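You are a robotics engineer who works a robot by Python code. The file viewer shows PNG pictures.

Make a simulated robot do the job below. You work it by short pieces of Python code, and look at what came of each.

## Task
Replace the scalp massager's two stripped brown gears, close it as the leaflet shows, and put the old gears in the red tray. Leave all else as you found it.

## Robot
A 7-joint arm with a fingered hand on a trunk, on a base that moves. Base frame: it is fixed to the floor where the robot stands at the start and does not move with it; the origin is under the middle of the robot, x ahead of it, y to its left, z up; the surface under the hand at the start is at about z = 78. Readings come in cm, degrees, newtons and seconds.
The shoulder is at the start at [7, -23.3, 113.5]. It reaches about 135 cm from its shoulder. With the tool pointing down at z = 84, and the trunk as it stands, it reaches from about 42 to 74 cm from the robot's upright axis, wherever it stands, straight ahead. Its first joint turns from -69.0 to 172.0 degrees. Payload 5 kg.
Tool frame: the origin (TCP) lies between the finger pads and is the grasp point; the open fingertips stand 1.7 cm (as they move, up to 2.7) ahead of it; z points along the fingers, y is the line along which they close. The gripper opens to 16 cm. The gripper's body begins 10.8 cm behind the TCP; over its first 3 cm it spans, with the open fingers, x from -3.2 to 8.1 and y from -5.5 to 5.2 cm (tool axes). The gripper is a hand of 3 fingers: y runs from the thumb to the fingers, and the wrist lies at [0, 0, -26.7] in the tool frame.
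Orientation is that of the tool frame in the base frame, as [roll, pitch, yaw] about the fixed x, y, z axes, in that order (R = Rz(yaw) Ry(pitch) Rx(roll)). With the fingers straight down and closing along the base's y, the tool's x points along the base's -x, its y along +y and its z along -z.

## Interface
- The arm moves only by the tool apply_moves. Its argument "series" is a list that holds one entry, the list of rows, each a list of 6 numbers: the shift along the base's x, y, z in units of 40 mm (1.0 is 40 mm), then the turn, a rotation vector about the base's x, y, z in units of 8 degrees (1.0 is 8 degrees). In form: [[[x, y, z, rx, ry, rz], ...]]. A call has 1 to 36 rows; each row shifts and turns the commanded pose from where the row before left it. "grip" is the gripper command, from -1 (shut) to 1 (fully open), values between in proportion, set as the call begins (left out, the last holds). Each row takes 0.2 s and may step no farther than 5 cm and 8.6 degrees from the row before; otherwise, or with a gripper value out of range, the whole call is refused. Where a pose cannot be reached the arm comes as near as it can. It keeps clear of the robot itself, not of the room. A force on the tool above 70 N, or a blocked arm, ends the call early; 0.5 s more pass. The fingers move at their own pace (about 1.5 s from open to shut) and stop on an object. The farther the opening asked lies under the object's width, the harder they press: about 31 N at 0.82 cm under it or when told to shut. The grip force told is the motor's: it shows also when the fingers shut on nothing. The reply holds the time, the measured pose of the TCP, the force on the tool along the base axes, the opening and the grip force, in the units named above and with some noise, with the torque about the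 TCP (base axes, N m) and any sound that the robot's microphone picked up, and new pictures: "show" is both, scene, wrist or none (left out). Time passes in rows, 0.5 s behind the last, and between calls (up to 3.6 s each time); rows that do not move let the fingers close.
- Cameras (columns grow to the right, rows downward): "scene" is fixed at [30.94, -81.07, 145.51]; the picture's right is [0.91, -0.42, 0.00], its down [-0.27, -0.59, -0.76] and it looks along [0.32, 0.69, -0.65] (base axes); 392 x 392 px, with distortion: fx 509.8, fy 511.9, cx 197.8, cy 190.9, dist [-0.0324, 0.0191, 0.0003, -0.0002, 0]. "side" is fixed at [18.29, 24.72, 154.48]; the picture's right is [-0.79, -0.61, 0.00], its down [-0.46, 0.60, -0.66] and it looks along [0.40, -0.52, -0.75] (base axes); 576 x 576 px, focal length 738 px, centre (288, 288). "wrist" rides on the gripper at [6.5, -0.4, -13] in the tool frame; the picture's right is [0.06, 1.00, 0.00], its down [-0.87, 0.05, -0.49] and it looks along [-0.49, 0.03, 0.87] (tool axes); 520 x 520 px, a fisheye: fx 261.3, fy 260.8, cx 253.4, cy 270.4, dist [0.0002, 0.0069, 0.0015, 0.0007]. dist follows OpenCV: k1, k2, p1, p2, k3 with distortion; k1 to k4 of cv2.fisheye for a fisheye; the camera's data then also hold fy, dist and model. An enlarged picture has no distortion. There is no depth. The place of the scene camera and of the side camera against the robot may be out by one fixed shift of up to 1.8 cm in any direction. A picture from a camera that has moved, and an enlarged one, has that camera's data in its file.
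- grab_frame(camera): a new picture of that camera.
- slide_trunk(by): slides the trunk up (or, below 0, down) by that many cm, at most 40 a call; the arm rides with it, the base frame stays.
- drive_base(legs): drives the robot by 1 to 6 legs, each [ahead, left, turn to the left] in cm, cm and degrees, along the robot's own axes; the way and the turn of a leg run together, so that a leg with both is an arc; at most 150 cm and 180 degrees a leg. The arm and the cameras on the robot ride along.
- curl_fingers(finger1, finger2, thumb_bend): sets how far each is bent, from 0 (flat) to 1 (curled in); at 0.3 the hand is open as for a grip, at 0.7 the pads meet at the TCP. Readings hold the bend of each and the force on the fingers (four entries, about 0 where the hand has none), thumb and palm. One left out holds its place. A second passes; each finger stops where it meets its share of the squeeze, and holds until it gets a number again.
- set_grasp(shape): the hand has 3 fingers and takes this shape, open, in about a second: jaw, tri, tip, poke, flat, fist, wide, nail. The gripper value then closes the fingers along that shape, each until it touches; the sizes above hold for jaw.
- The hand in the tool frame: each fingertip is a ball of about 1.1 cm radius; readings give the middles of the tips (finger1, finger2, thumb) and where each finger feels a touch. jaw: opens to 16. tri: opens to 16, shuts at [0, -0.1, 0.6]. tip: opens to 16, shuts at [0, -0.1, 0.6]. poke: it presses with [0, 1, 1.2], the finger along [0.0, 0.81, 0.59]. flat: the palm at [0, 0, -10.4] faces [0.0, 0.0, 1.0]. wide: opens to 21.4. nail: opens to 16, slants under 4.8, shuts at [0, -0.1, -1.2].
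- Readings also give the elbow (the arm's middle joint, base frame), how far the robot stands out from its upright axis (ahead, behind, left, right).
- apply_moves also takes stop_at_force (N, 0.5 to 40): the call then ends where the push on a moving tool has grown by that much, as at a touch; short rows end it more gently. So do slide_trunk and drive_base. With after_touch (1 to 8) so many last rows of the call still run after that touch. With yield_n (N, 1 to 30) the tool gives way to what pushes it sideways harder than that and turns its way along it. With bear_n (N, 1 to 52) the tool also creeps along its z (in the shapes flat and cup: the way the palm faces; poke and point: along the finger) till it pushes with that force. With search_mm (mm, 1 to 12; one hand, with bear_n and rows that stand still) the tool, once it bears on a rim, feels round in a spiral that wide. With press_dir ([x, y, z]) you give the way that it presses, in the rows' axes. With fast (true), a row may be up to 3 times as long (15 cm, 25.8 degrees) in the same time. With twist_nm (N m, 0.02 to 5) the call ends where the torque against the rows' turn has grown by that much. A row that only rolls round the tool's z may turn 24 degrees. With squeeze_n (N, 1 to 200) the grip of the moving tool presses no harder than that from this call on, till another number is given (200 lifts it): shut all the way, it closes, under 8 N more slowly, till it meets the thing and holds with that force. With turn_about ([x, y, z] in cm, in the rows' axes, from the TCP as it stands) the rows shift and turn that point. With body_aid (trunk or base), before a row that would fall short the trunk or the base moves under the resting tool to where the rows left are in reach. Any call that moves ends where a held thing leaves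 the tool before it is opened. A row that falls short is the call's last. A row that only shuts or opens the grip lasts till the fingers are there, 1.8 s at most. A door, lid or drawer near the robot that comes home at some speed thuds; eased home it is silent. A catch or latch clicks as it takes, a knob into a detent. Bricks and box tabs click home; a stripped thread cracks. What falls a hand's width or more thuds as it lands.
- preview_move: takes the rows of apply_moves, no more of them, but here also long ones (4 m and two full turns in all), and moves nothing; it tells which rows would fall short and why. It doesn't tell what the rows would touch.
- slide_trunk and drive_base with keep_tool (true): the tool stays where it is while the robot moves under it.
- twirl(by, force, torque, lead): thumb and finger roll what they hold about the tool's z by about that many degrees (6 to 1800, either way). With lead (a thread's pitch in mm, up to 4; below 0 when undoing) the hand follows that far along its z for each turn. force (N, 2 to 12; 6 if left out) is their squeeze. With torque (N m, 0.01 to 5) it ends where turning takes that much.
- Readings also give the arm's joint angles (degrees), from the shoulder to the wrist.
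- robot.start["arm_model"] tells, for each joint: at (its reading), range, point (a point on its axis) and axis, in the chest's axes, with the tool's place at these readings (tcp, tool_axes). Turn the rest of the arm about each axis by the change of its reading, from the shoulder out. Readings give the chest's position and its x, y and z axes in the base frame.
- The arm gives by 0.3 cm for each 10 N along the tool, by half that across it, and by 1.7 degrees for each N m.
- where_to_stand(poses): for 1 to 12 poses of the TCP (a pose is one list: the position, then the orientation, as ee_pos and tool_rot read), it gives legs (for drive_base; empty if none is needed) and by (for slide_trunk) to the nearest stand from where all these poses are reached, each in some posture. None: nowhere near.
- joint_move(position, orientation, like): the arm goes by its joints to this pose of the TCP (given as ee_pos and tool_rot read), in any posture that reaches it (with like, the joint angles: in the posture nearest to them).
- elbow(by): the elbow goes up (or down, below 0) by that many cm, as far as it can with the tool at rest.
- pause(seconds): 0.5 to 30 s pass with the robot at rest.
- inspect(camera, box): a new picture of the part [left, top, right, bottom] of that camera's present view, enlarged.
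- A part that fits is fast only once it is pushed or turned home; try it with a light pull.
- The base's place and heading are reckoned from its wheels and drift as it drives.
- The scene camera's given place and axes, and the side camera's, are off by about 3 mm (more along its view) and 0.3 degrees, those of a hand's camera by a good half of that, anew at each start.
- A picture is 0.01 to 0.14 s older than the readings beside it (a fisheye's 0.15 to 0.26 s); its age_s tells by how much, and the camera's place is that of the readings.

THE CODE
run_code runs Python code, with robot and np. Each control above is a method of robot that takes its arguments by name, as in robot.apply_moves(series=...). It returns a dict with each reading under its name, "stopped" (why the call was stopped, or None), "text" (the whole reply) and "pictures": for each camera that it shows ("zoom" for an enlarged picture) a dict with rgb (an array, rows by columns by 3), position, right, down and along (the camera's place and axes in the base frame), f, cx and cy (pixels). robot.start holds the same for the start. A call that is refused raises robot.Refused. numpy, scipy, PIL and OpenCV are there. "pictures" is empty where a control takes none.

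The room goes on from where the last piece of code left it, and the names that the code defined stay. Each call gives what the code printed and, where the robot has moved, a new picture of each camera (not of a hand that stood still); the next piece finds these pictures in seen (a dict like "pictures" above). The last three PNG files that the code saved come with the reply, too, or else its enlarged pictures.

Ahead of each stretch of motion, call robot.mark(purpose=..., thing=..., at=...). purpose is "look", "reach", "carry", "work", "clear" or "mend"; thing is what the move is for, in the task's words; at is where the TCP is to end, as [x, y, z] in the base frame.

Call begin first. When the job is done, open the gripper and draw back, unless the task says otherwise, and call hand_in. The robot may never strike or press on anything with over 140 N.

Request:
begin()

```text
The code runs in /workdir/runs/start0.
t: 0.0
ee_pos: [67.45, -16.63, 106.05]
tool_rot: [179.9, -0.1, -179.9]
ft_force: [-0.3, 0.3, 0.0]
ft_torque: [-0.02, 0.01, -0.01]
gripper_width: 16.03
finger_force: 0.0
shape: jaw
bend: [0.3, 0.3, 0.3]
finger forces: [0.0, 0.1, 0.1, 0.1, 0.0, 0.0]
fingertips: [[1.57, 9.01, 0.72], [-1.49, 8.98, 0.63], [0.08, -9.27, 0.51]]
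joint angles: [130.0, 35.9, -108.7, 112.2, -83.7, 31.4, 72.8]
elbow: [44.43, -53.35, 143.14]
trunk travel left (down, up): [-52.5, 41.5]
robot x, y, heading: [-0.05, 0.41, -0.3]
stands out: [73.5, 28.0, 28.0, 62.8]
chest position: [0.54, -0.39, 113.45]
chest axes: [[1.0, 0.0, -0.0041], [0.0, 1.0, 0.0036], [0.0041, -0.0036, 1.0]]
at 0 s; pictures: scene, wrist, side
```

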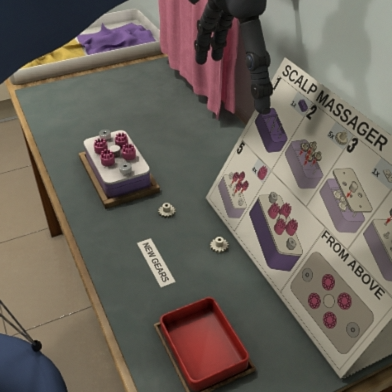

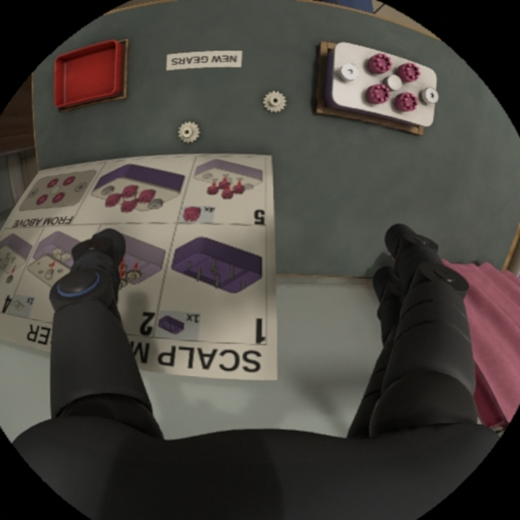

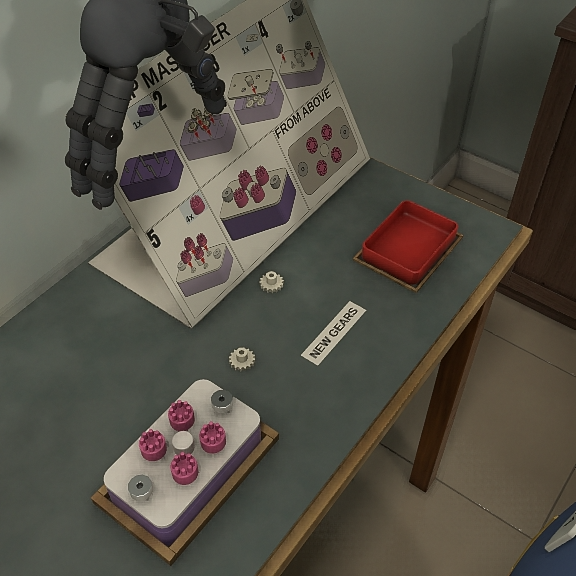

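```python
print(robot.start.keys())
for k,v in robot.start['pictures'].items():
    print(k,{a:(b if a!='rgb' else b.shape) for a,b in v.items()})
print(robot.start['arm_model'])
r=robot.inspect(camera='side',box=[100,0,380,280])
r=robot.inspect(camera='side',box=[80,370,290,580])
r=robot.inspect(camera='scene',box=[200,50,392,380])
```

```text
dict_keys(['stopped', 'text', 't', 'ee_pos', 'tool_rot', 'ft_force', 'ft_torque', 'gripper_width', 'finger_force', 'shape', 'bend', 'finger forces', 'fingertips', 'joint angles', 'elbow', 'trunk travel left (down, up)', 'robot x, y, heading', 'stands out', 'chest position', 'chest axes', 'pictures', 'arm_model'])
scene {'position': array([ 30.94, -81.07, 145.51]), 'right': array([ 0.9062, -0.4228,  0.    ]), 'down': array([-0.2734, -0.586 , -0.7628]), 'along': array([ 0.3225,  0.6913, -0.6466]), 'f': 509.8, 'cx': 197.8, 'cy': 190.9, 'fy': 511.9, 'dist': array([-0.0324,  0.0191,  0.0003, -0.0002,  0.    ]), 'model': 'radial', 'age_s': 0.033, 'rgb': (392, 392, 3)}
wrist {'position': array([ 60.85, -17.06, 119.13]), 'right': array([-0.0626,  0.998 ,  0.0014]), 'down': array([0.869 , 0.0539, 0.4917]), 'along': array([ 0.4908,  0.032 , -0.8707]), 'f': 261.3, 'cx': 253.4, 'cy': 270.4, 'fy': 260.8, 'dist': array([0.0002, 0.0069, 0.0015, 0.0007]), 'model': 'fisheye', 'age_s': 0.193, 'rgb': (520, 520, 3)}
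side {'position': array([ 18.29,  24.72, 154.48]), 'right': array([-0.7922, -0.6102,  0.    ]), 'down': array([-0.4595,  0.5965, -0.658 ]), 'along': array([ 0.4015, -0.5213, -0.753 ]), 'f': 738.1, 'cx': 288.0, 'cy': 288.0, 'age_s': 0.048, 'rgb': (576, 576, 3)}
{'at': [129.96, 35.86, -108.73, 112.21, -83.72, 31.35, 72.76], 'range': [[-66.0, 170.0], [-23.0, 147.0], [-147.0, 147.0], [2.0, 144.0], [-84.0, 84.0], [-115.0, 115.0], [-172.0, 172.0]], 'point': [[6.53, -14.12, 0.13], [6.53, -22.91, 0.16], [16.96, -32.75, 9.01], [43.68, -52.8, 30.07], [61.59, -14.23, 27.96], [66.33, -15.73, 19.96], [66.37, -15.77, 14.46]], 'axis': [[0.0, -1.0, 0.0036], [0.6454, -0.0028, -0.7638], [0.6191, -0.5839, 0.5252], [-0.4675, 0.2634, 0.8438], [0.8117, -0.2502, 0.5278], [0.2969, 0.9549, -0.0039], [0.0073, -0.0063, -1.0]], 'slides': [False, False, False, False, False, False, False], 'tcp': [66.53, -15.9, -6.71], 'tool_axes': [[-1.0, 0.0005, -0.0073], [0.0005, 1.0, -0.0063], [0.0073, -0.0063, -1.0]]}
Traceback (most recent call last):
  File "code1", line 7, in <module>
    r=robot.inspect(camera='side',box=[80,370,290,580])
Refused: 580 is not a number from 0 to 576
at 0 s; pictures: 002_zoom.png
```

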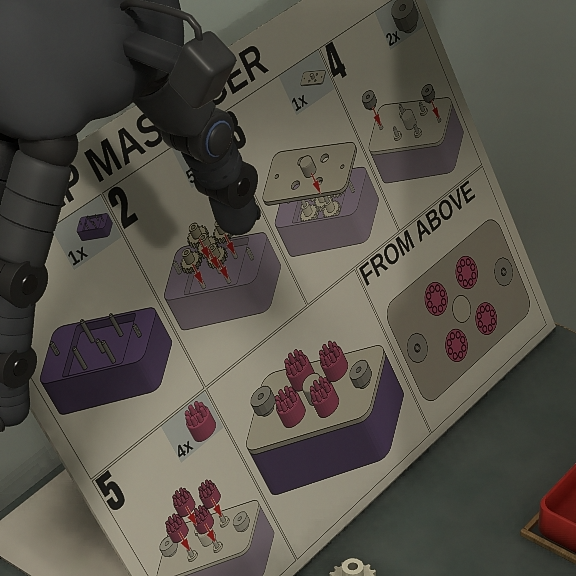

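```python
r=robot.inspect(camera='side',box=[85,366,285,566])
r=robot.inspect(camera='scene',box=[250,90,392,232])
r=robot.inspect(camera='wrist',box=[305,20,445,160])
```

```text
at 0 s; pictures: 003_zoom.png, 004_zoom.png, 005_zoom.png
```

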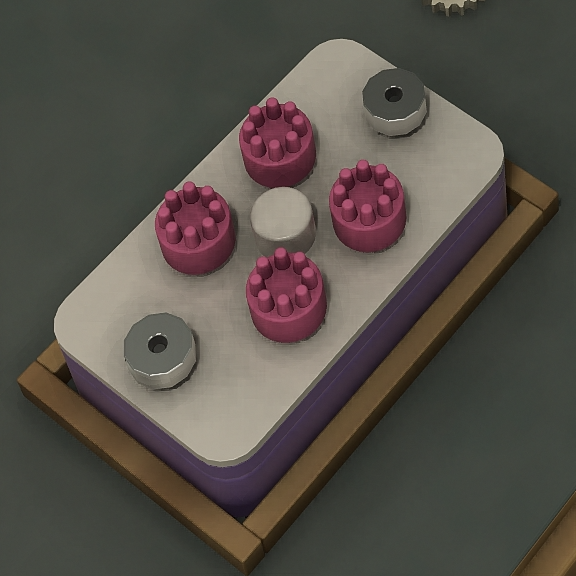

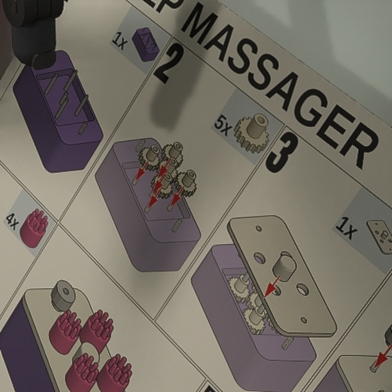

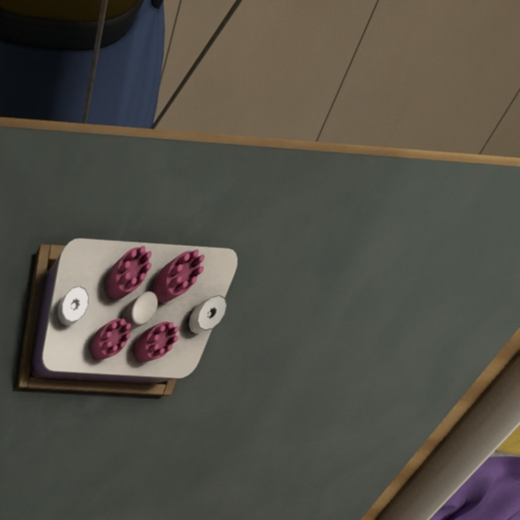

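```python
r=robot.inspect(camera='side',box=[110,90,246,226])
r=robot.inspect(camera='side',box=[220,0,340,130])
r=robot.inspect(camera='side',box=[160,160,310,310])
```

```text
at 0 s; pictures: 006_zoom.png, 007_zoom.png, 008_zoom.png
```

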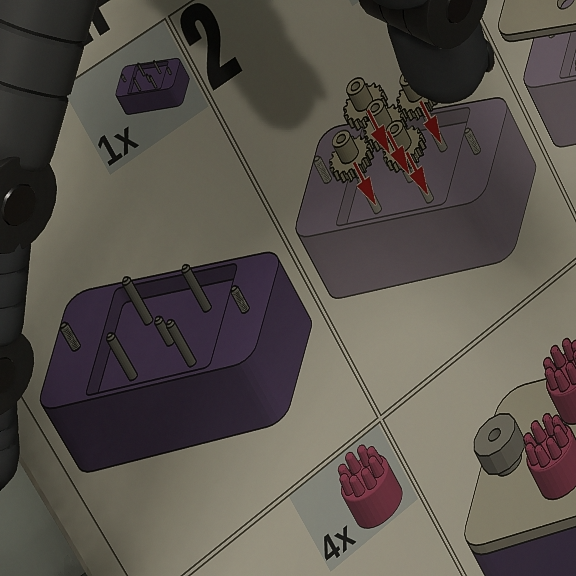

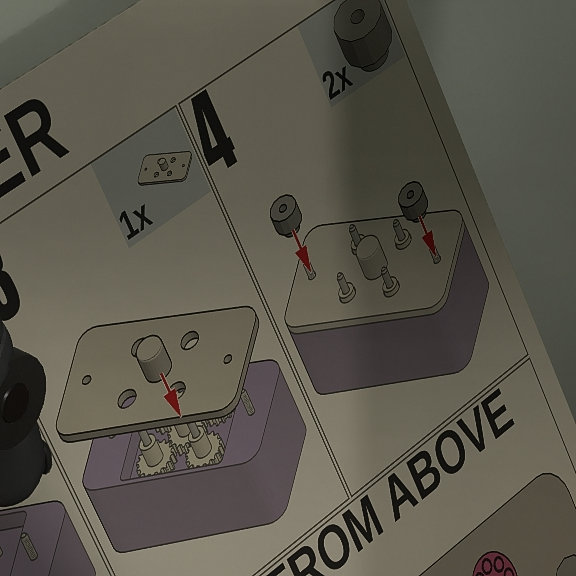

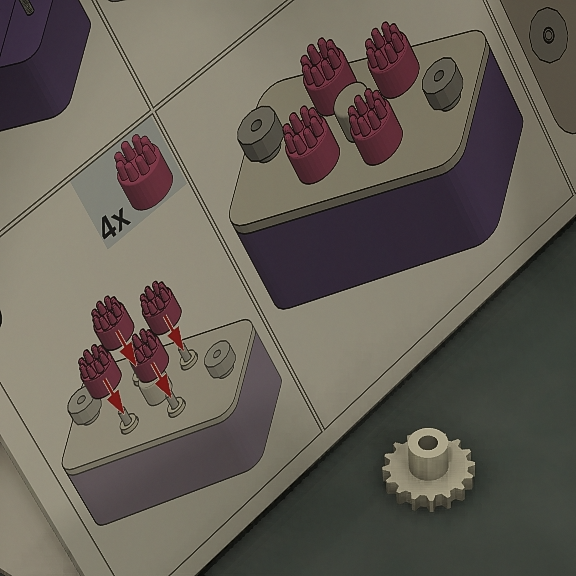

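```python
import cv2, pickle
from PIL import Image
from scipy.spatial.transform import Rotation as Rot
from scipy.optimize import least_squares
np.set_printoptions(precision=3,suppress=True,linewidth=150)
def ray(p,u,v):
    m=p.get('model'); f=p['f']; fy=p.get('fy',f)
    x=(u-p['cx'])/f; y=(v-p['cy'])/fy
    if m=='fisheye':
        td=np.hypot(x,y); k=p['dist']; t=td
        for _ in range(20):
            t=td/(1+k[0]*t**2+k[1]*t**4+k[2]*t**6+k[3]*t**8)
        d=np.array([x/max(td,1e-9)*np.sin(t),y/max(td,1e-9)*np.sin(t),np.cos(t)])
    elif m=='radial':
        q=cv2.undistortPoints(np.array([[[x,y]]]),np.eye(3),np.array(p['dist']))[0,0]; d=np.array([q[0],q[1],1.])
    else: d=np.array([x,y,1.])
    w=d[0]*np.array(p['right'])+d[1]*np.array(p['down'])+d[2]*np.array(p['along'])
    return np.array(p['position'],float), w/np.linalg.norm(w)
def proj(p,X):
    X=np.atleast_2d(np.array(X,float))-p['position']
    c=np.stack([X@p['right'],X@p['down'],X@p['along']],1)
    m=p.get('model'); f=p['f']; fy=p.get('fy',f)
    if m=='fisheye':
        r=np.hypot(c[:,0],c[:,1]); t=np.arctan2(r,c[:,2]); k=p['dist']
        td=t*(1+k[0]*t**2+k[1]*t**4+k[2]*t**6+k[3]*t**8)
        x=c[:,0]/np.maximum(r,1e-9)*td; y=c[:,1]/np.maximum(r,1e-9)*td
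    else:
        x=c[:,0]/c[:,2]; y=c[:,1]/c[:,2]
        if m=='radial':
            k=p['dist']; r2=x*x+y*y; s=1+k[0]*r2+k[1]*r2*r2+k[4]*r2**3
            x,y=x*s+2*k[2]*x*y+k[3]*(r2+2*x*x), y*s+k[2]*(r2+2*y*y)+2*k[3]*x*y
    return np.stack([p['cx']+f*x,p['cy']+fy*y],1)
def onz(p,u,v,z):
    o,d=ray(p,u,v); return o+d*(z-o[2])/d[2]
def tri(obs):
    A=np.zeros((3,3)); b=np.zeros(3); R=[]
    for p,u,v in obs:
        o,d=ray(p,u,v); M=np.eye(3)-np.outer(d,d); A+=M; b+=M@o; R.append((o,M))
    X=np.linalg.solve(A,b)
    return X,[round(float(np.linalg.norm(M@(X-o))),3) for o,M in R]
def zoom(cam,box):
    return robot.inspect(camera=cam,box=[int(b) for b in box])['pictures']['zoom']
def save(name,img,s=1):
    im=Image.fromarray(np.ascontiguousarray(img).astype(np.uint8))
    if s!=1: im=im.resize((int(im.width*s),int(im.height*s)),Image.BICUBIC)
    im.save(name)
Z={}
Z['side_m']=zoom('side',[120,380,250,510])
Z['scene_m']=zoom('scene',[80,122,156,198])
Z['wrist_m']=zoom('wrist',[335,35,445,125])
for k in Z: print(k,{a:(b if a!='rgb' else b.shape) for a,b in Z[k].items()})
save('a.png',Z['side_m']['rgb'],1.5);save('b.png',Z['scene_m']['rgb'],2);save('c.png',Z['wrist_m']['rgb'],2)
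```

```text
side_m {'position': array([ 18.29,  24.72, 154.48]), 'right': array([-0.792, -0.61 ,  0.   ]), 'down': array([-0.46 ,  0.597, -0.658]), 'along': array([ 0.402, -0.521, -0.753]), 'f': 3270.5, 'cx': 744.4, 'cy': -407.6, 'age_s': 0.048, 'rgb': (576, 576, 3)}
scene_m {'position': array([ 30.94, -81.07, 145.51]), 'right': array([ 0.906, -0.423,  0.   ]), 'down': array([-0.273, -0.586, -0.763]), 'along': array([ 0.323,  0.691, -0.647]), 'f': 2620.5, 'cx': 606.6, 'cy': 354.6, 'age_s': 0.033, 'rgb': (392, 392, 3)}
wrist_m {'position': array([ 60.85, -17.06, 119.13]), 'right': array([-0.063,  0.998,  0.001]), 'down': array([0.869, 0.054, 0.492]), 'along': array([ 0.491,  0.032, -0.871]), 'f': 291.8, 'cx': -106.0, 'cy': 625.6, 'age_s': 0.193, 'rgb': (520, 520, 3)}
at 0 s; pictures: a.png, b.png, c.png
```

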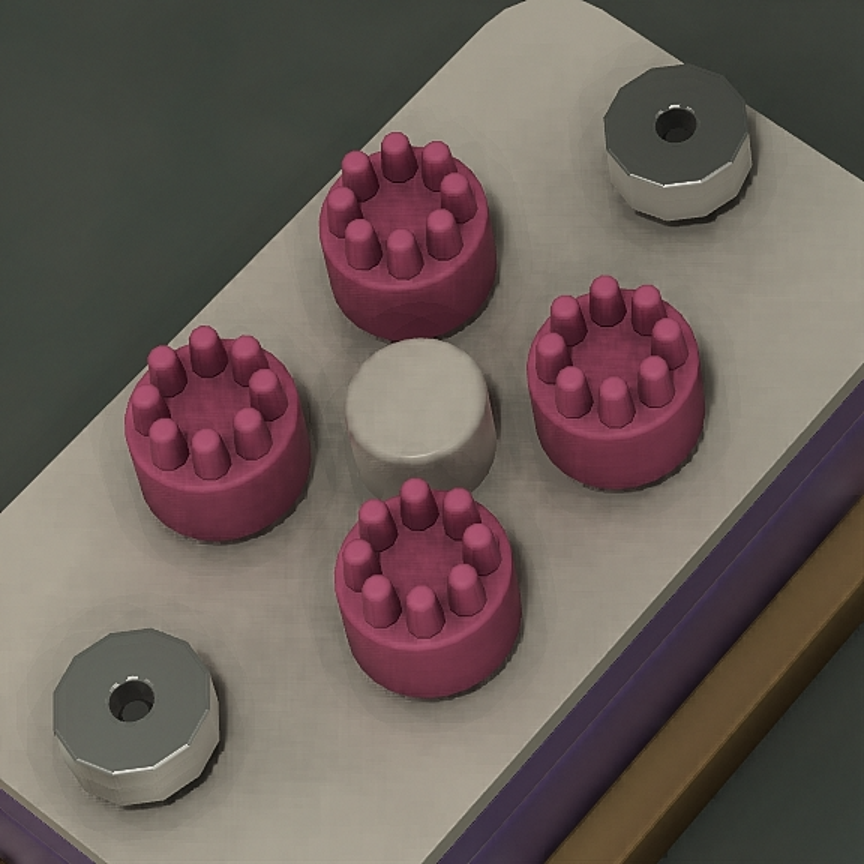

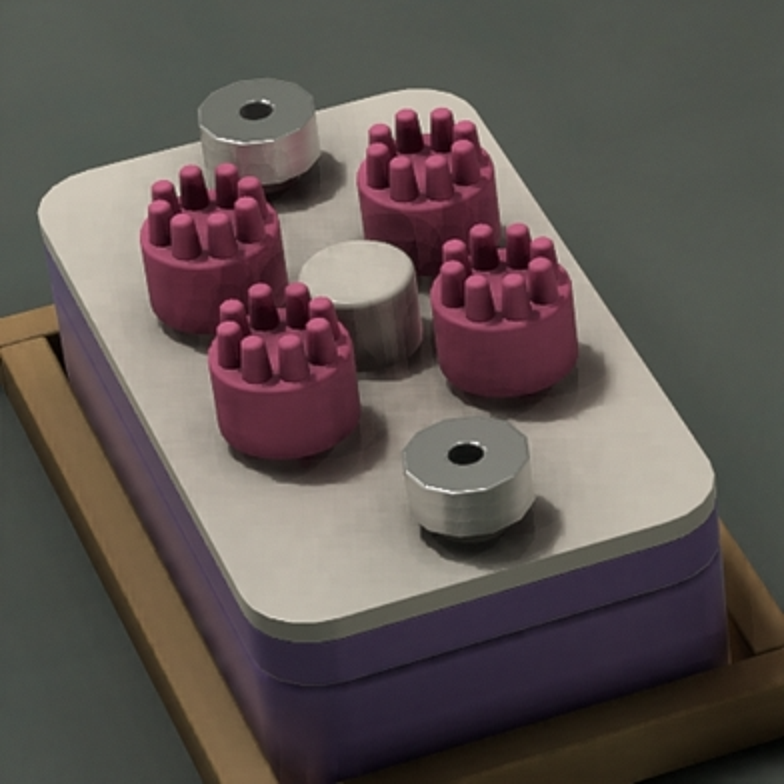

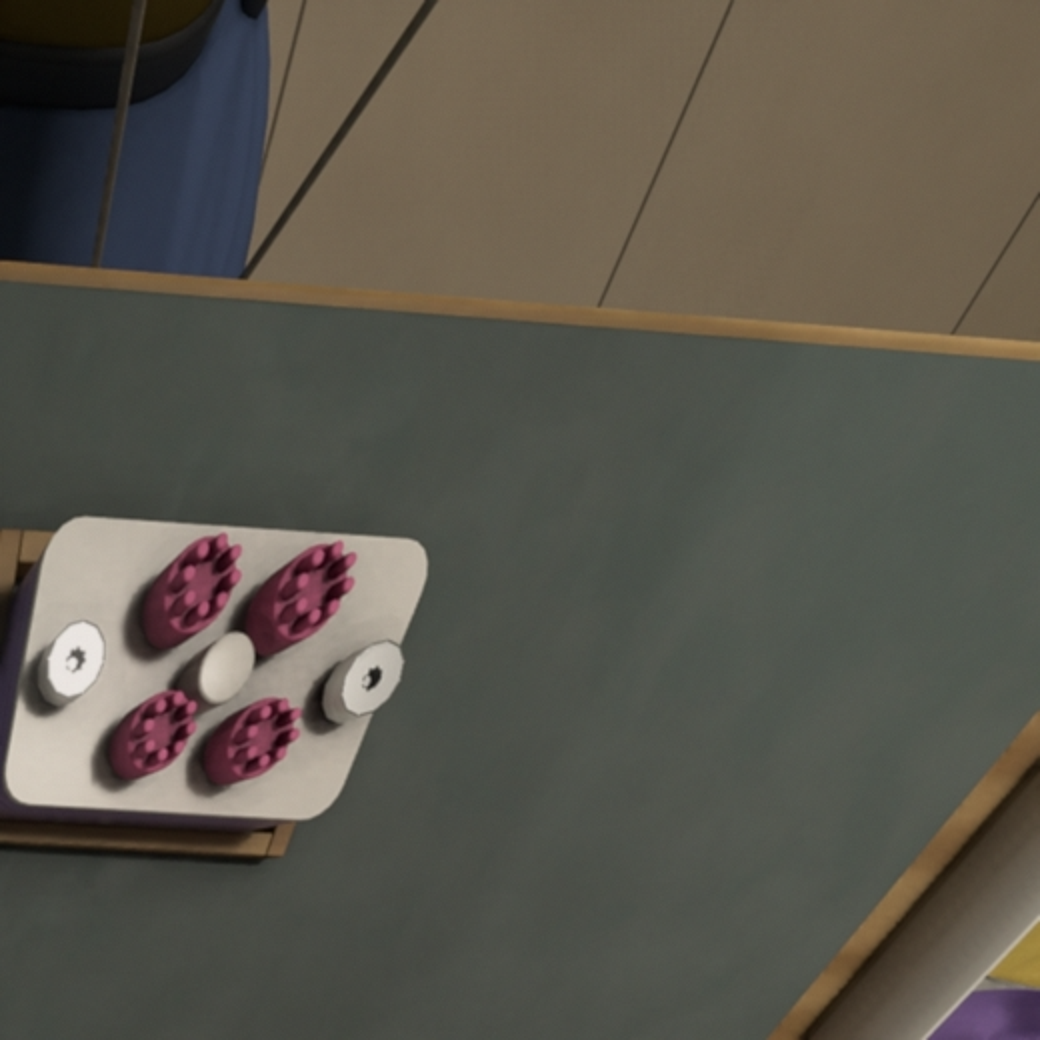

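```python
Z['side_g']=zoom('side',[200,262,315,377])
Z['scene_g']=zoom('scene',[152,182,234,264])
Z['wrist_g']=zoom('wrist',[170,70,295,160])
save('a.png',Z['side_g']['rgb'],1.5);save('b.png',Z['scene_g']['rgb'],2);save('c.png',Z['wrist_g']['rgb'],2)
```

```text
at 0 s; pictures: a.png, b.png, c.png
```

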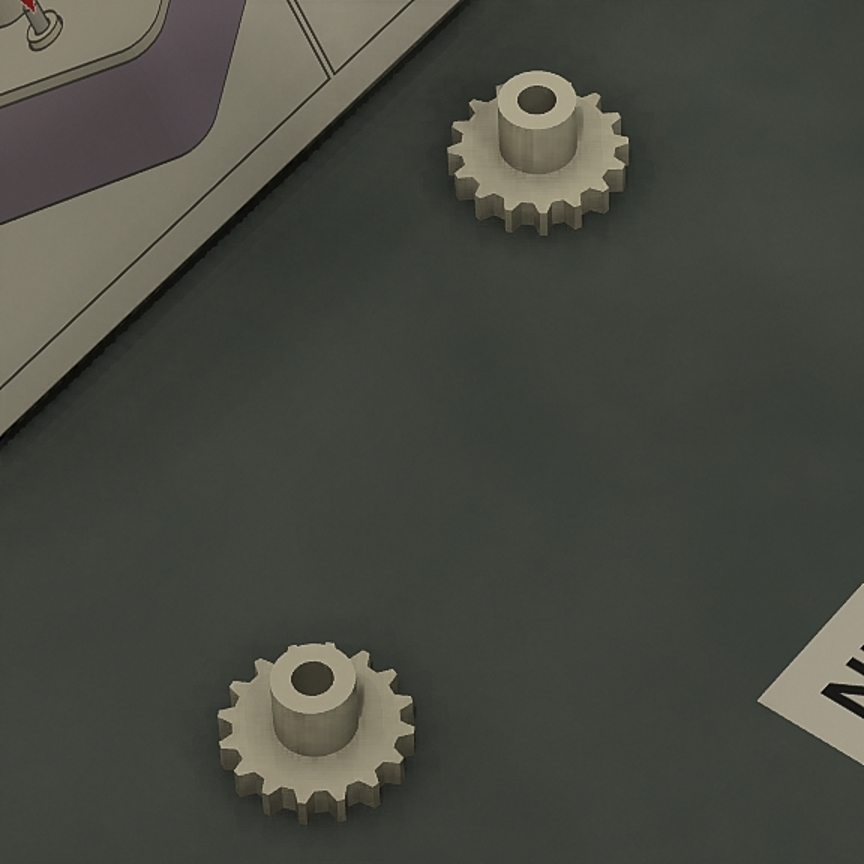

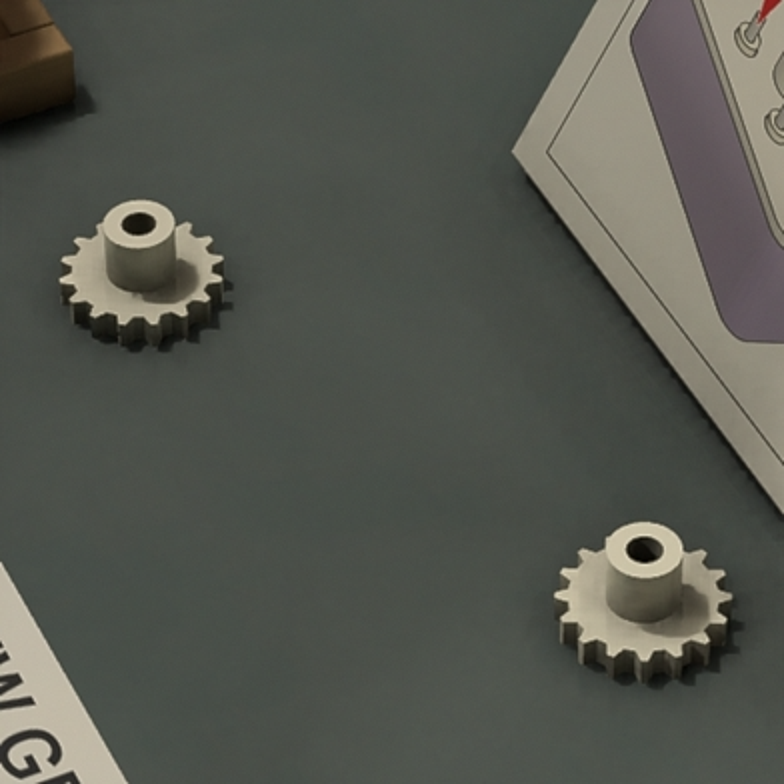

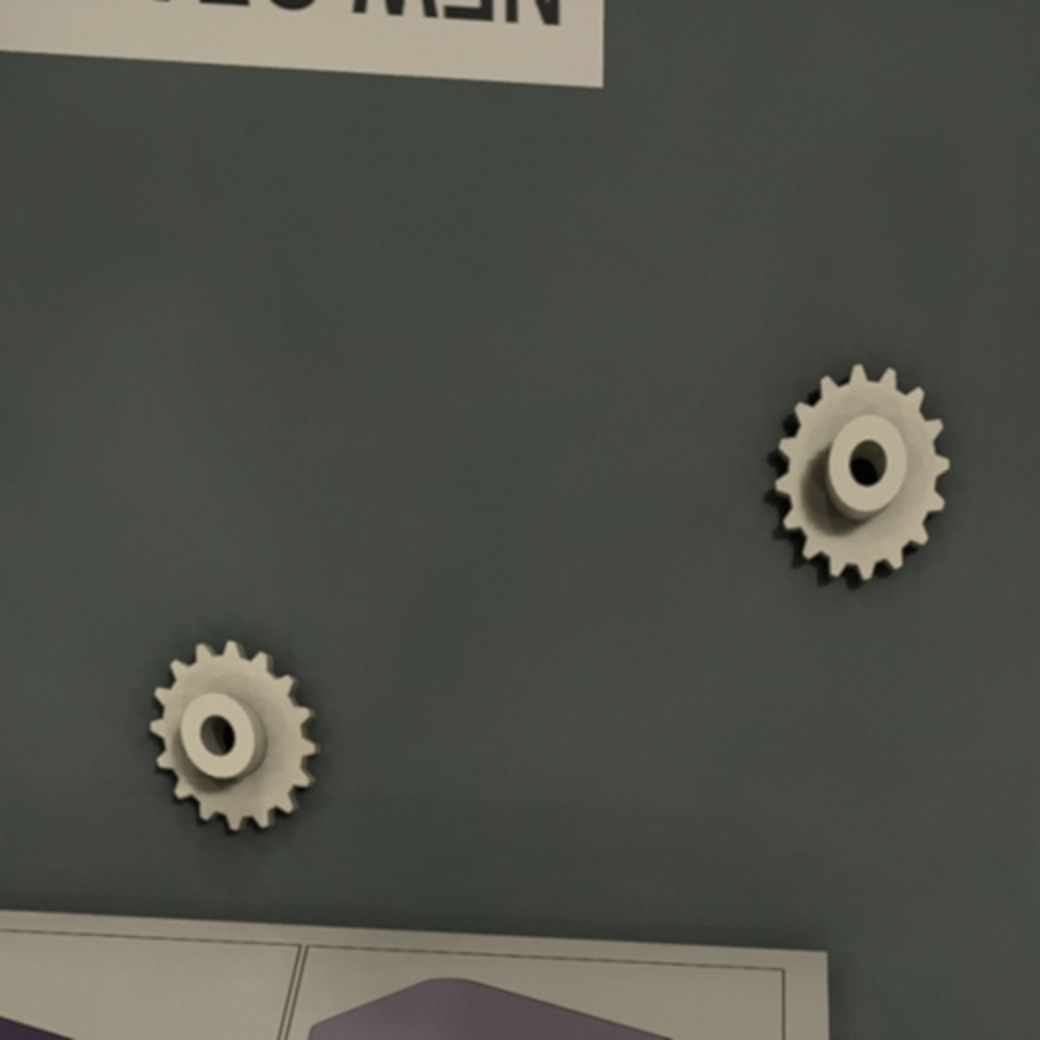

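```python
O={}
O['nutL']=[('side_m',131.5/1.5,702/1.5),('scene_m',255.5/2,110/2),('wrist_m',371.5/2,679/2)]
O['nutR']=[('side_m',675.5/1.5,124.5/1.5),('scene_m',465.5/2,454/2),('wrist_m',75/2,661/2)]
O['knob']=[('side_m',418/1.5,398/1.5),('scene_m',357/2,273/2),('wrist_m',226/2,667/2)]
O['g1']=[('side_g',312.5/1.5,678.5/1.5),('scene_g',139/2,223/2),('wrist_g',868/2,463/2)]
O['g2']=[('side_g',537/1.5,99.5/1.5),('scene_g',644.5/2,549.5/2),('wrist_g',217.5/2,735/2)]
for k,o in O.items():
    print(k,'fixed',tri([(Z[a],u,v) for a,u,v in o[:2]]),'all',tri([(Z[a],u,v) for a,u,v in o]))
    X,_=tri([(Z[a],u,v) for a,u,v in o[:2]])
    print('    wrist ray at that z',onz(Z[o[2][0]],o[2][1],o[2][2],X[2]))
```

```text
nutL fixed (array([50.62 ,  7.178, 86.331]), [0.216, 0.216]) all (array([50.587,  7.022, 86.249]), [0.194, 0.321, 0.269])
    wrist ray at that z [50.564  6.652 86.331]
nutR fixed (array([50.793, -5.452, 86.353]), [0.185, 0.185]) all (array([50.794, -5.602, 86.31 ]), [0.2, 0.245, 0.207])
    wrist ray at that z [50.81  -5.834 86.353]
knob fixed (array([50.702,  0.819, 86.396]), [0.22, 0.22]) all (array([50.66 ,  0.669, 86.365]), [0.208, 0.297, 0.227])
    wrist ray at that z [50.609  0.416 86.396]
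g1 fixed (array([ 55.533, -14.094,  81.558]), [0.208, 0.208]) all (array([ 55.504, -14.204,  81.583]), [0.217, 0.236, 0.147])
    wrist ray at that z [ 55.464 -14.345  81.558]
g2 fixed (array([ 60.508, -26.25 ,  81.568]), [0.192, 0.192]) all (array([ 60.468, -26.286,  81.607]), [0.182, 0.211, 0.068])
    wrist ray at that z [ 60.421 -26.346  81.568]
at 0 s; pictures: none, as the robot has not moved
```

```python
import copy
def adj(p,dp,dr):
    q=dict(p); R=Rot.from_rotvec(np.radians(dr)).as_matrix()
    q['position']=np.array(p['position'])+dp
    for k in('right','down','along'): q[k]=R@np.array(p[k])
    return q
def Rm(rpy): return Rot.from_euler('xyz',rpy,degrees=True).as_matrix()
CAL={'side':(np.zeros(3),np.zeros(3)),'scene':(np.zeros(3),np.zeros(3)),'wrist':(np.zeros(3),np.zeros(3))}
def cal(p,name,C=None):
    C=C or CAL
    dp,dr=C[name]
    if name=='wrist':
        A=np.stack([p['right'],p['down'],p['along']],1)
        return adj(p,A@dp,A@dr)
    return adj(p,dp,dr)
def bundle(O,Z,pri=[]):
    keys=list(O); X0=[tri([(Z[a],u,v) for a,u,v in O[k]])[0] for k in keys]
    def unpack(x):
        return {'side':(x[0:3]+x[18:21],x[3:6]),'scene':(x[6:9]+x[18:21],x[9:12]),'wrist':(x[12:15],x[15:18])}
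    def res(x):
        C=unpack(x); r=list(x[0:3]/.3)+list(x[3:6]/.25)+list(x[6:9]/.3)+list(x[9:12]/.25)+list(x[12:15]/.15)+list(x[15:18]/.15)+list(x[18:21]/1.0)
        cams={}
        for i,k in enumerate(keys):
            X=x[21+3*i:24+3*i]
            for a,u,v in O[k]:
                nm=a.split('_')[0]
                if a not in cams: cams[a]=cal(Z[a],nm,C)
                o,d=ray(cams[a],u,v); e=(X-o)-d*((X-o)@d)
                r+=list(e/(0.05 if nm=='wrist' else 0.02))
        for k,ax,val,s in pri: r.append((x[21+3*keys.index(k)+ax]-val)/s)
        return np.array(r)
    s=least_squares(res,np.concatenate([np.zeros(21)]+X0))
    return unpack(s.x),{k:s.x[21+3*i:24+3*i] for i,k in enumerate(keys)},s
CAL,P,s=bundle(O,Z); print(CAL,s.cost); print(P)
def circ(c,r,n=48):
    t=np.linspace(0,2*np.pi,n+1); return np.array(c)+np.stack([r*np.cos(t),r*np.sin(t),0*t],1)
def overlay(p,curves,name,s=1.5,col=(0,255,0)):
    im=cv2.resize(np.ascontiguousarray(p['rgb']).astype(np.uint8),None,fx=s,fy=s,interpolation=cv2.INTER_CUBIC)
    for c in curves:
        q=proj(p,c)*s-0.5
        if len(q)==1: cv2.circle(im,tuple(np.round(q[0]*16).astype(int)),40,(255,255,0),1,cv2.LINE_AA,4)
        else: cv2.polylines(im,[np.round(q*16).astype(np.int32)],False,col,1,cv2.LINE_AA,4)
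    Image.fromarray(im).save(name)
S=cal(Z['side_m'],'side'); Sc=cal(Z['scene_m'],'scene')
nubS={'A':[(415,488),(458,498),(480,547),(464,574),(422,595),(378,585),(357,550),(374,510)],
'B':[(204,335),(246,345),(264,378),(251,418),(207,438),(164,428),(146,394),(162,355)],
'C':[(396,141),(436,151),(455,183),(441,219),(401,238),(359,229),(342,197),(356,160)],
'D':[(605,285),(646,295),(666,328),(654,366),(614,385),(571,375),(551,342),(566,305)]}
nubC={'A':(206,194),'B':(422,136),'C':(498,253),'D':(275,314)}
for k in nubS:
    u=np.mean(nubS[k],0)/1.5
    print(k,tri([(S,*u),(Sc,nubC[k][0]/2,nubC[k][1]/2)]))
```

```text
{'side': (array([-0.049, -0.282, -0.376]), array([ 0.039, -0.09 ,  0.022])), 'scene': (array([-0.056, -0.286, -0.371]), array([-0.025,  0.102,  0.127])), 'wrist': (array([ 0.006,  0.005, -0.006]), array([ 0.002, -0.035,  0.044]))} 2.542900222537304
{'nutL': array([50.466,  6.952, 85.956]), 'nutR': array([50.662, -5.672, 85.964]), 'knob': array([50.552,  0.599, 86.023]), 'g1': array([ 55.41 , -14.306,  81.168]), 'g2': array([ 60.404, -26.452,  81.171])}
A (array([48.34 ,  2.793, 87.133]), [0.015, 0.015])
B (array([52.738,  2.852, 87.184]), [0.014, 0.014])
C (array([52.8  , -1.535, 87.187]), [0.013, 0.013])
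D (array([48.39 , -1.611, 87.175]), [0.006, 0.006])
at 0 s; pictures: none, as the robot has not moved
```

```python
Cn=(P['nutL']+P['nutR'])/2; yaw=np.arctan2(-(P['nutL']-P['nutR'])[0],(P['nutL']-P['nutR'])[1]); print(Cn,np.degrees(yaw))
def M(x,y,z,C=None): 
    C=Cn if C is None else C
    return np.array([C[0]+x*np.cos(yaw)-y*np.sin(yaw),C[1]+x*np.sin(yaw)+y*np.cos(yaw),z])
HL={'A':(-2.2,2.2),'B':(2.2,2.2),'C':(2.2,-2.2),'D':(-2.2,-2.2)}
def rrect(hx,hy,r,z):
    pts=[]
    for sx,sy,a0 in[(1,1,0),(-1,1,90),(-1,-1,180),(1,-1,270)]:
        for a in np.radians(np.linspace(a0,a0+90,8)): pts.append(M(sx*(hx-r)+r*np.cos(a),sy*(hy-r)+r*np.sin(a),z))
    return np.array(pts+[pts[0]])
cv=[]
for k,(x,y) in HL.items():
    cv+=[circ(M(x,y,86.4),1.4),circ(M(x,y,84.85),1.4)]
for y in(-6.31,6.31): cv+=[circ(M(0,y,85.96),1.2),circ(M(0,y,84.96),1.2)]
cv+=[circ(M(0,0,86.0),1.1),circ(M(0,0,84.4),1.1),rrect(4.7,8.2,1.5,84.4)]
Z['side_w']=zoom('side',[85,366,285,566]);Z['scene_w']=zoom('scene',[72,118,168,214])
overlay(cal(Z['side_w'],'side'),cv,'a.png',2);overlay(Sc,cv,'b.png',2.6)
```

```text
[50.564  0.64  85.96 ] 0.8925389217565359
at 0 s; pictures: a.png, b.png
```

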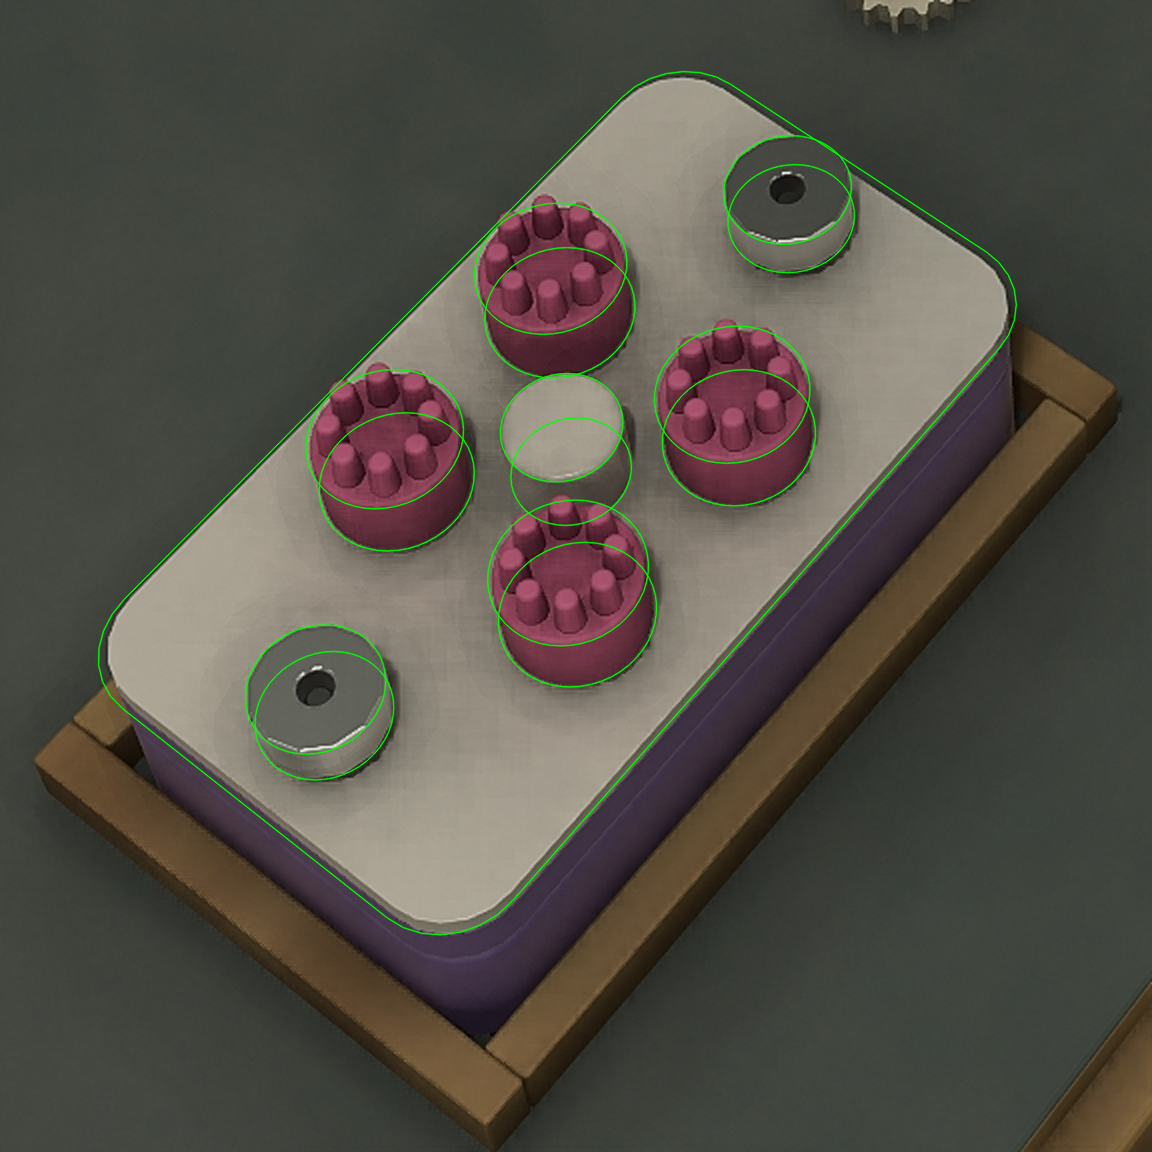

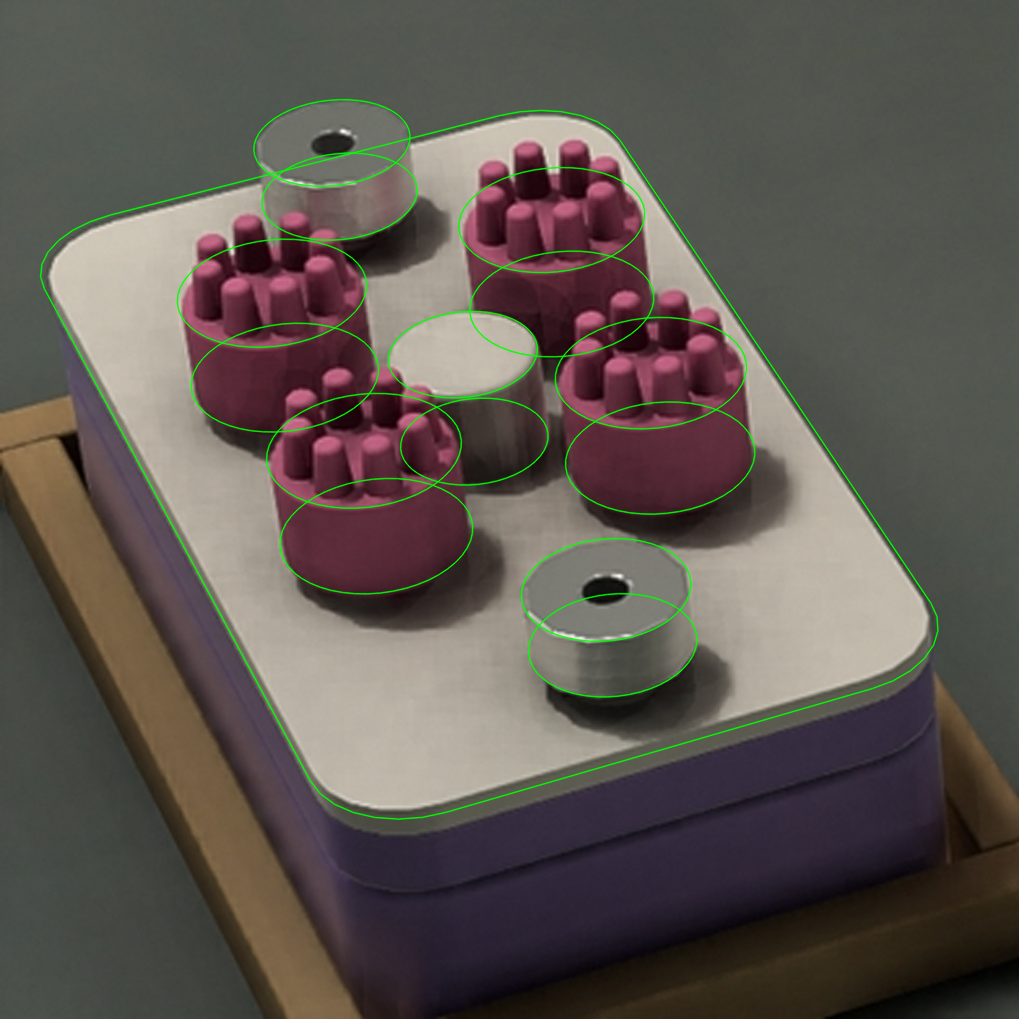

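```python
Z['side_t']=zoom('side',[290,180,480,370]);Z['scene_t']=zoom('scene',[115,225,280,390])
save('a.png',Z['side_t']['rgb'],1.5);save('b.png',Z['scene_t']['rgb'],2)
S0=cal(robot.start['pictures']['side'],'side');C0=cal(robot.start['pictures']['scene'],'scene')
print('leaflet corner',tri([(S0,192,328),(C0,205.7,198)]))
for n,(u,v) in dict(leafR=(371,158),leafback=(89,264),tabFR=(531,230),tabFront=(256,575),tabback=(0,327),tabback2=(400,168)).items(): print(n,onz(S0,u,v,79.4))
for n,(u,v) in dict(tabFL=(8,85),tabBL=(165,55),tabF=(135,390)).items(): print(n,onz(C0,u,v,79.4))
print('leaf top',tri([(C0,284,57),(cal(robot.start['pictures']['wrist'],'wrist'),277,380)]))
```

```text
leaflet corner (array([ 63.635, -14.125,  79.78 ]), [0.029, 0.029])
leafR [ 64.522 -57.002  79.4  ]
leafback [ 82.77  -13.937  79.4  ]
tabFR [ 37.216 -57.398  79.4  ]
tabFront [37.414  5.024 79.4  ]
tabback [83.527  0.619 79.4  ]
tabback2 [ 59.561 -57.708  79.4  ]
tabFL [35.894 49.383 79.4  ]
tabBL [80.291 48.05  79.4  ]
tabF [ 37.892 -45.567  79.4  ]
leaf top (array([ 78.29 , -14.037, 106.198]), [0.025, 0.025])
at 0 s; pictures: a.png, b.png
```

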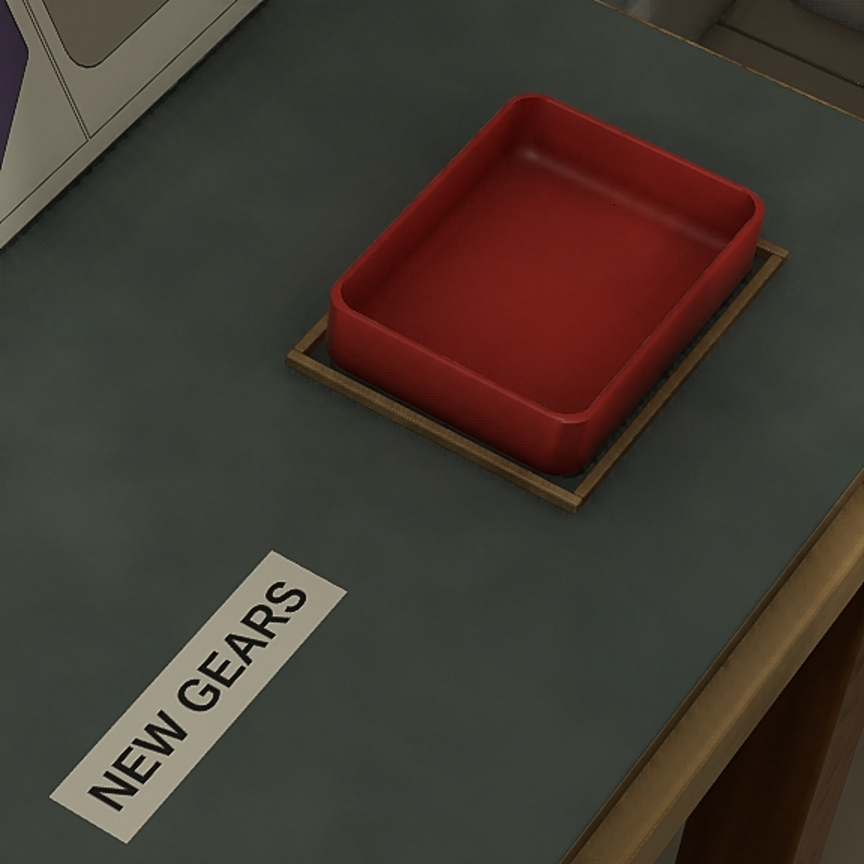

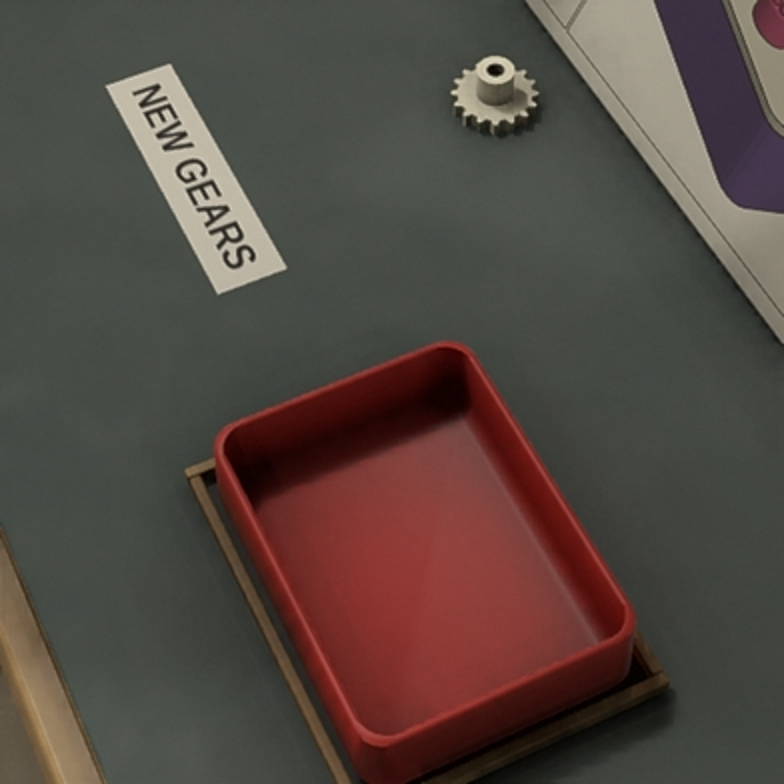

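```python
O['lab1']=[('side_t',49.5/1.5,797/1.5),('scene_t',171.5/2,64.5/2)]
O['lab2']=[('side_t',126.5/1.5,843.5/1.5),('scene_t',106/2,85/2)]
O['lab3']=[('side_t',347.5/1.5,592/1.5),('scene_t',219/2,294/2)]
O['lab4']=[('side_t',272/1.5,550.5/1.5),('scene_t',287/2,268/2)]
O['lab1'].append(('wrist_g',603/2,87/2))
CAL,P,s=bundle(O,Z); print(CAL,s.cost); print(P)
St=cal(Z['side_t'],'side');Ct=cal(Z['scene_t'],'scene')
for a,b in [((333,298),(457,343)),((572,420),(220,438)),((760,203),(368,742)),((527,96),(632,625))]:
    print(tri([(St,a[0]/1.5,a[1]/1.5),(Ct,b[0]/2,b[1]/2)]))
cur=robot.start
def Rt(psi):  # tool down, turned psi degrees about base z from the start's heading
    return Rot.from_euler('z',psi,degrees=True)*Rot.from_matrix(np.diag([-1.,1,-1]))
def rows_to(p0,R0,p1,R1,step=3.5,ang=7.5,n=None):
    d=np.array(p1,float)-p0; rv=(R1*R0.inv()).as_rotvec(degrees=True)
    n=n or max(1,int(np.ceil(np.linalg.norm(d)/step)),int(np.ceil(np.linalg.norm(rv)/ang)))
    return [list(np.r_[d/n/4,rv/n/8])]*n
p0=np.array(cur['ee_pos']);R0=Rot.from_euler('xyz',cur['tool_rot'],degrees=True)
for k,psi in [('A',-54),('B',54),('C',-54),('D',54),('A',0)]:
    x,y=HL[k]
    r=robot.preview_move(series=[rows_to(p0,R0,M(x,y,86.3),Rt(psi))]); print(k,psi,r['text'])
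```

```text
{'side': (array([-0.067, -0.303, -0.42 ]), array([ 0.067, -0.122, -0.005])), 'scene': (array([-0.049, -0.306, -0.358]), array([-0.018,  0.14 ,  0.113])), 'wrist': (array([ 0.006,  0.006, -0.006]), array([ 0.002, -0.03 ,  0.037]))} 3.4568862114736927
{'nutL': array([50.461,  6.956, 85.951]), 'nutR': array([50.655, -5.663, 85.951]), 'knob': array([50.547,  0.605, 86.014]), 'g1': array([ 55.403, -14.298,  81.147]), 'g2': array([ 60.395, -26.448,  81.141]), 'lab1': array([ 50.187, -19.417,  79.317]), 'lab2': array([ 47.568, -19.422,  79.364]), 'lab3': array([ 47.736, -30.452,  79.32 ]), 'lab4': array([ 50.322, -30.401,  79.344])}
(array([ 53.311, -37.702,  82.06 ]), [0.013, 0.013])
(array([ 45.023, -37.833,  82.008]), [0.058, 0.058])
(array([ 45.054, -49.099,  82.047]), [0.118, 0.118])
(array([ 53.474, -49.008,  81.977]), [0.001, 0.001])
A -54 every row is in reach
fingertips at the last pose, as now bent (base frame): [[54.6, 9.3, 85.6], [56.4, 6.9, 85.6], [40.7, -2.6, 85.9]]
B 54 every row is in reach
fingertips at the last pose, as now bent (base frame): [[44.4, 7.1, 85.7], [46.1, 9.5, 85.7], [60.0, -2.5, 86.0]]
C -54 every row is in reach
fingertips at the last pose, as now bent (base frame): [[59.0, 5.0, 85.7], [60.8, 2.6, 85.7], [45.2, -6.8, 86.0]]
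D 54 every row is in reach
fingertips at the last pose, as now bent (base frame): [[40.1, 2.6, 85.7], [41.8, 5.0, 85.7], [55.6, -7.0, 86.0]]
A 0 every row is in reach
fingertips at the last pose, as now bent (base frame): [[46.7, 11.8, 85.6], [49.7, 11.8, 85.6], [48.2, -6.4, 85.9]]
at 0 s; pictures: scene, wrist, side
```

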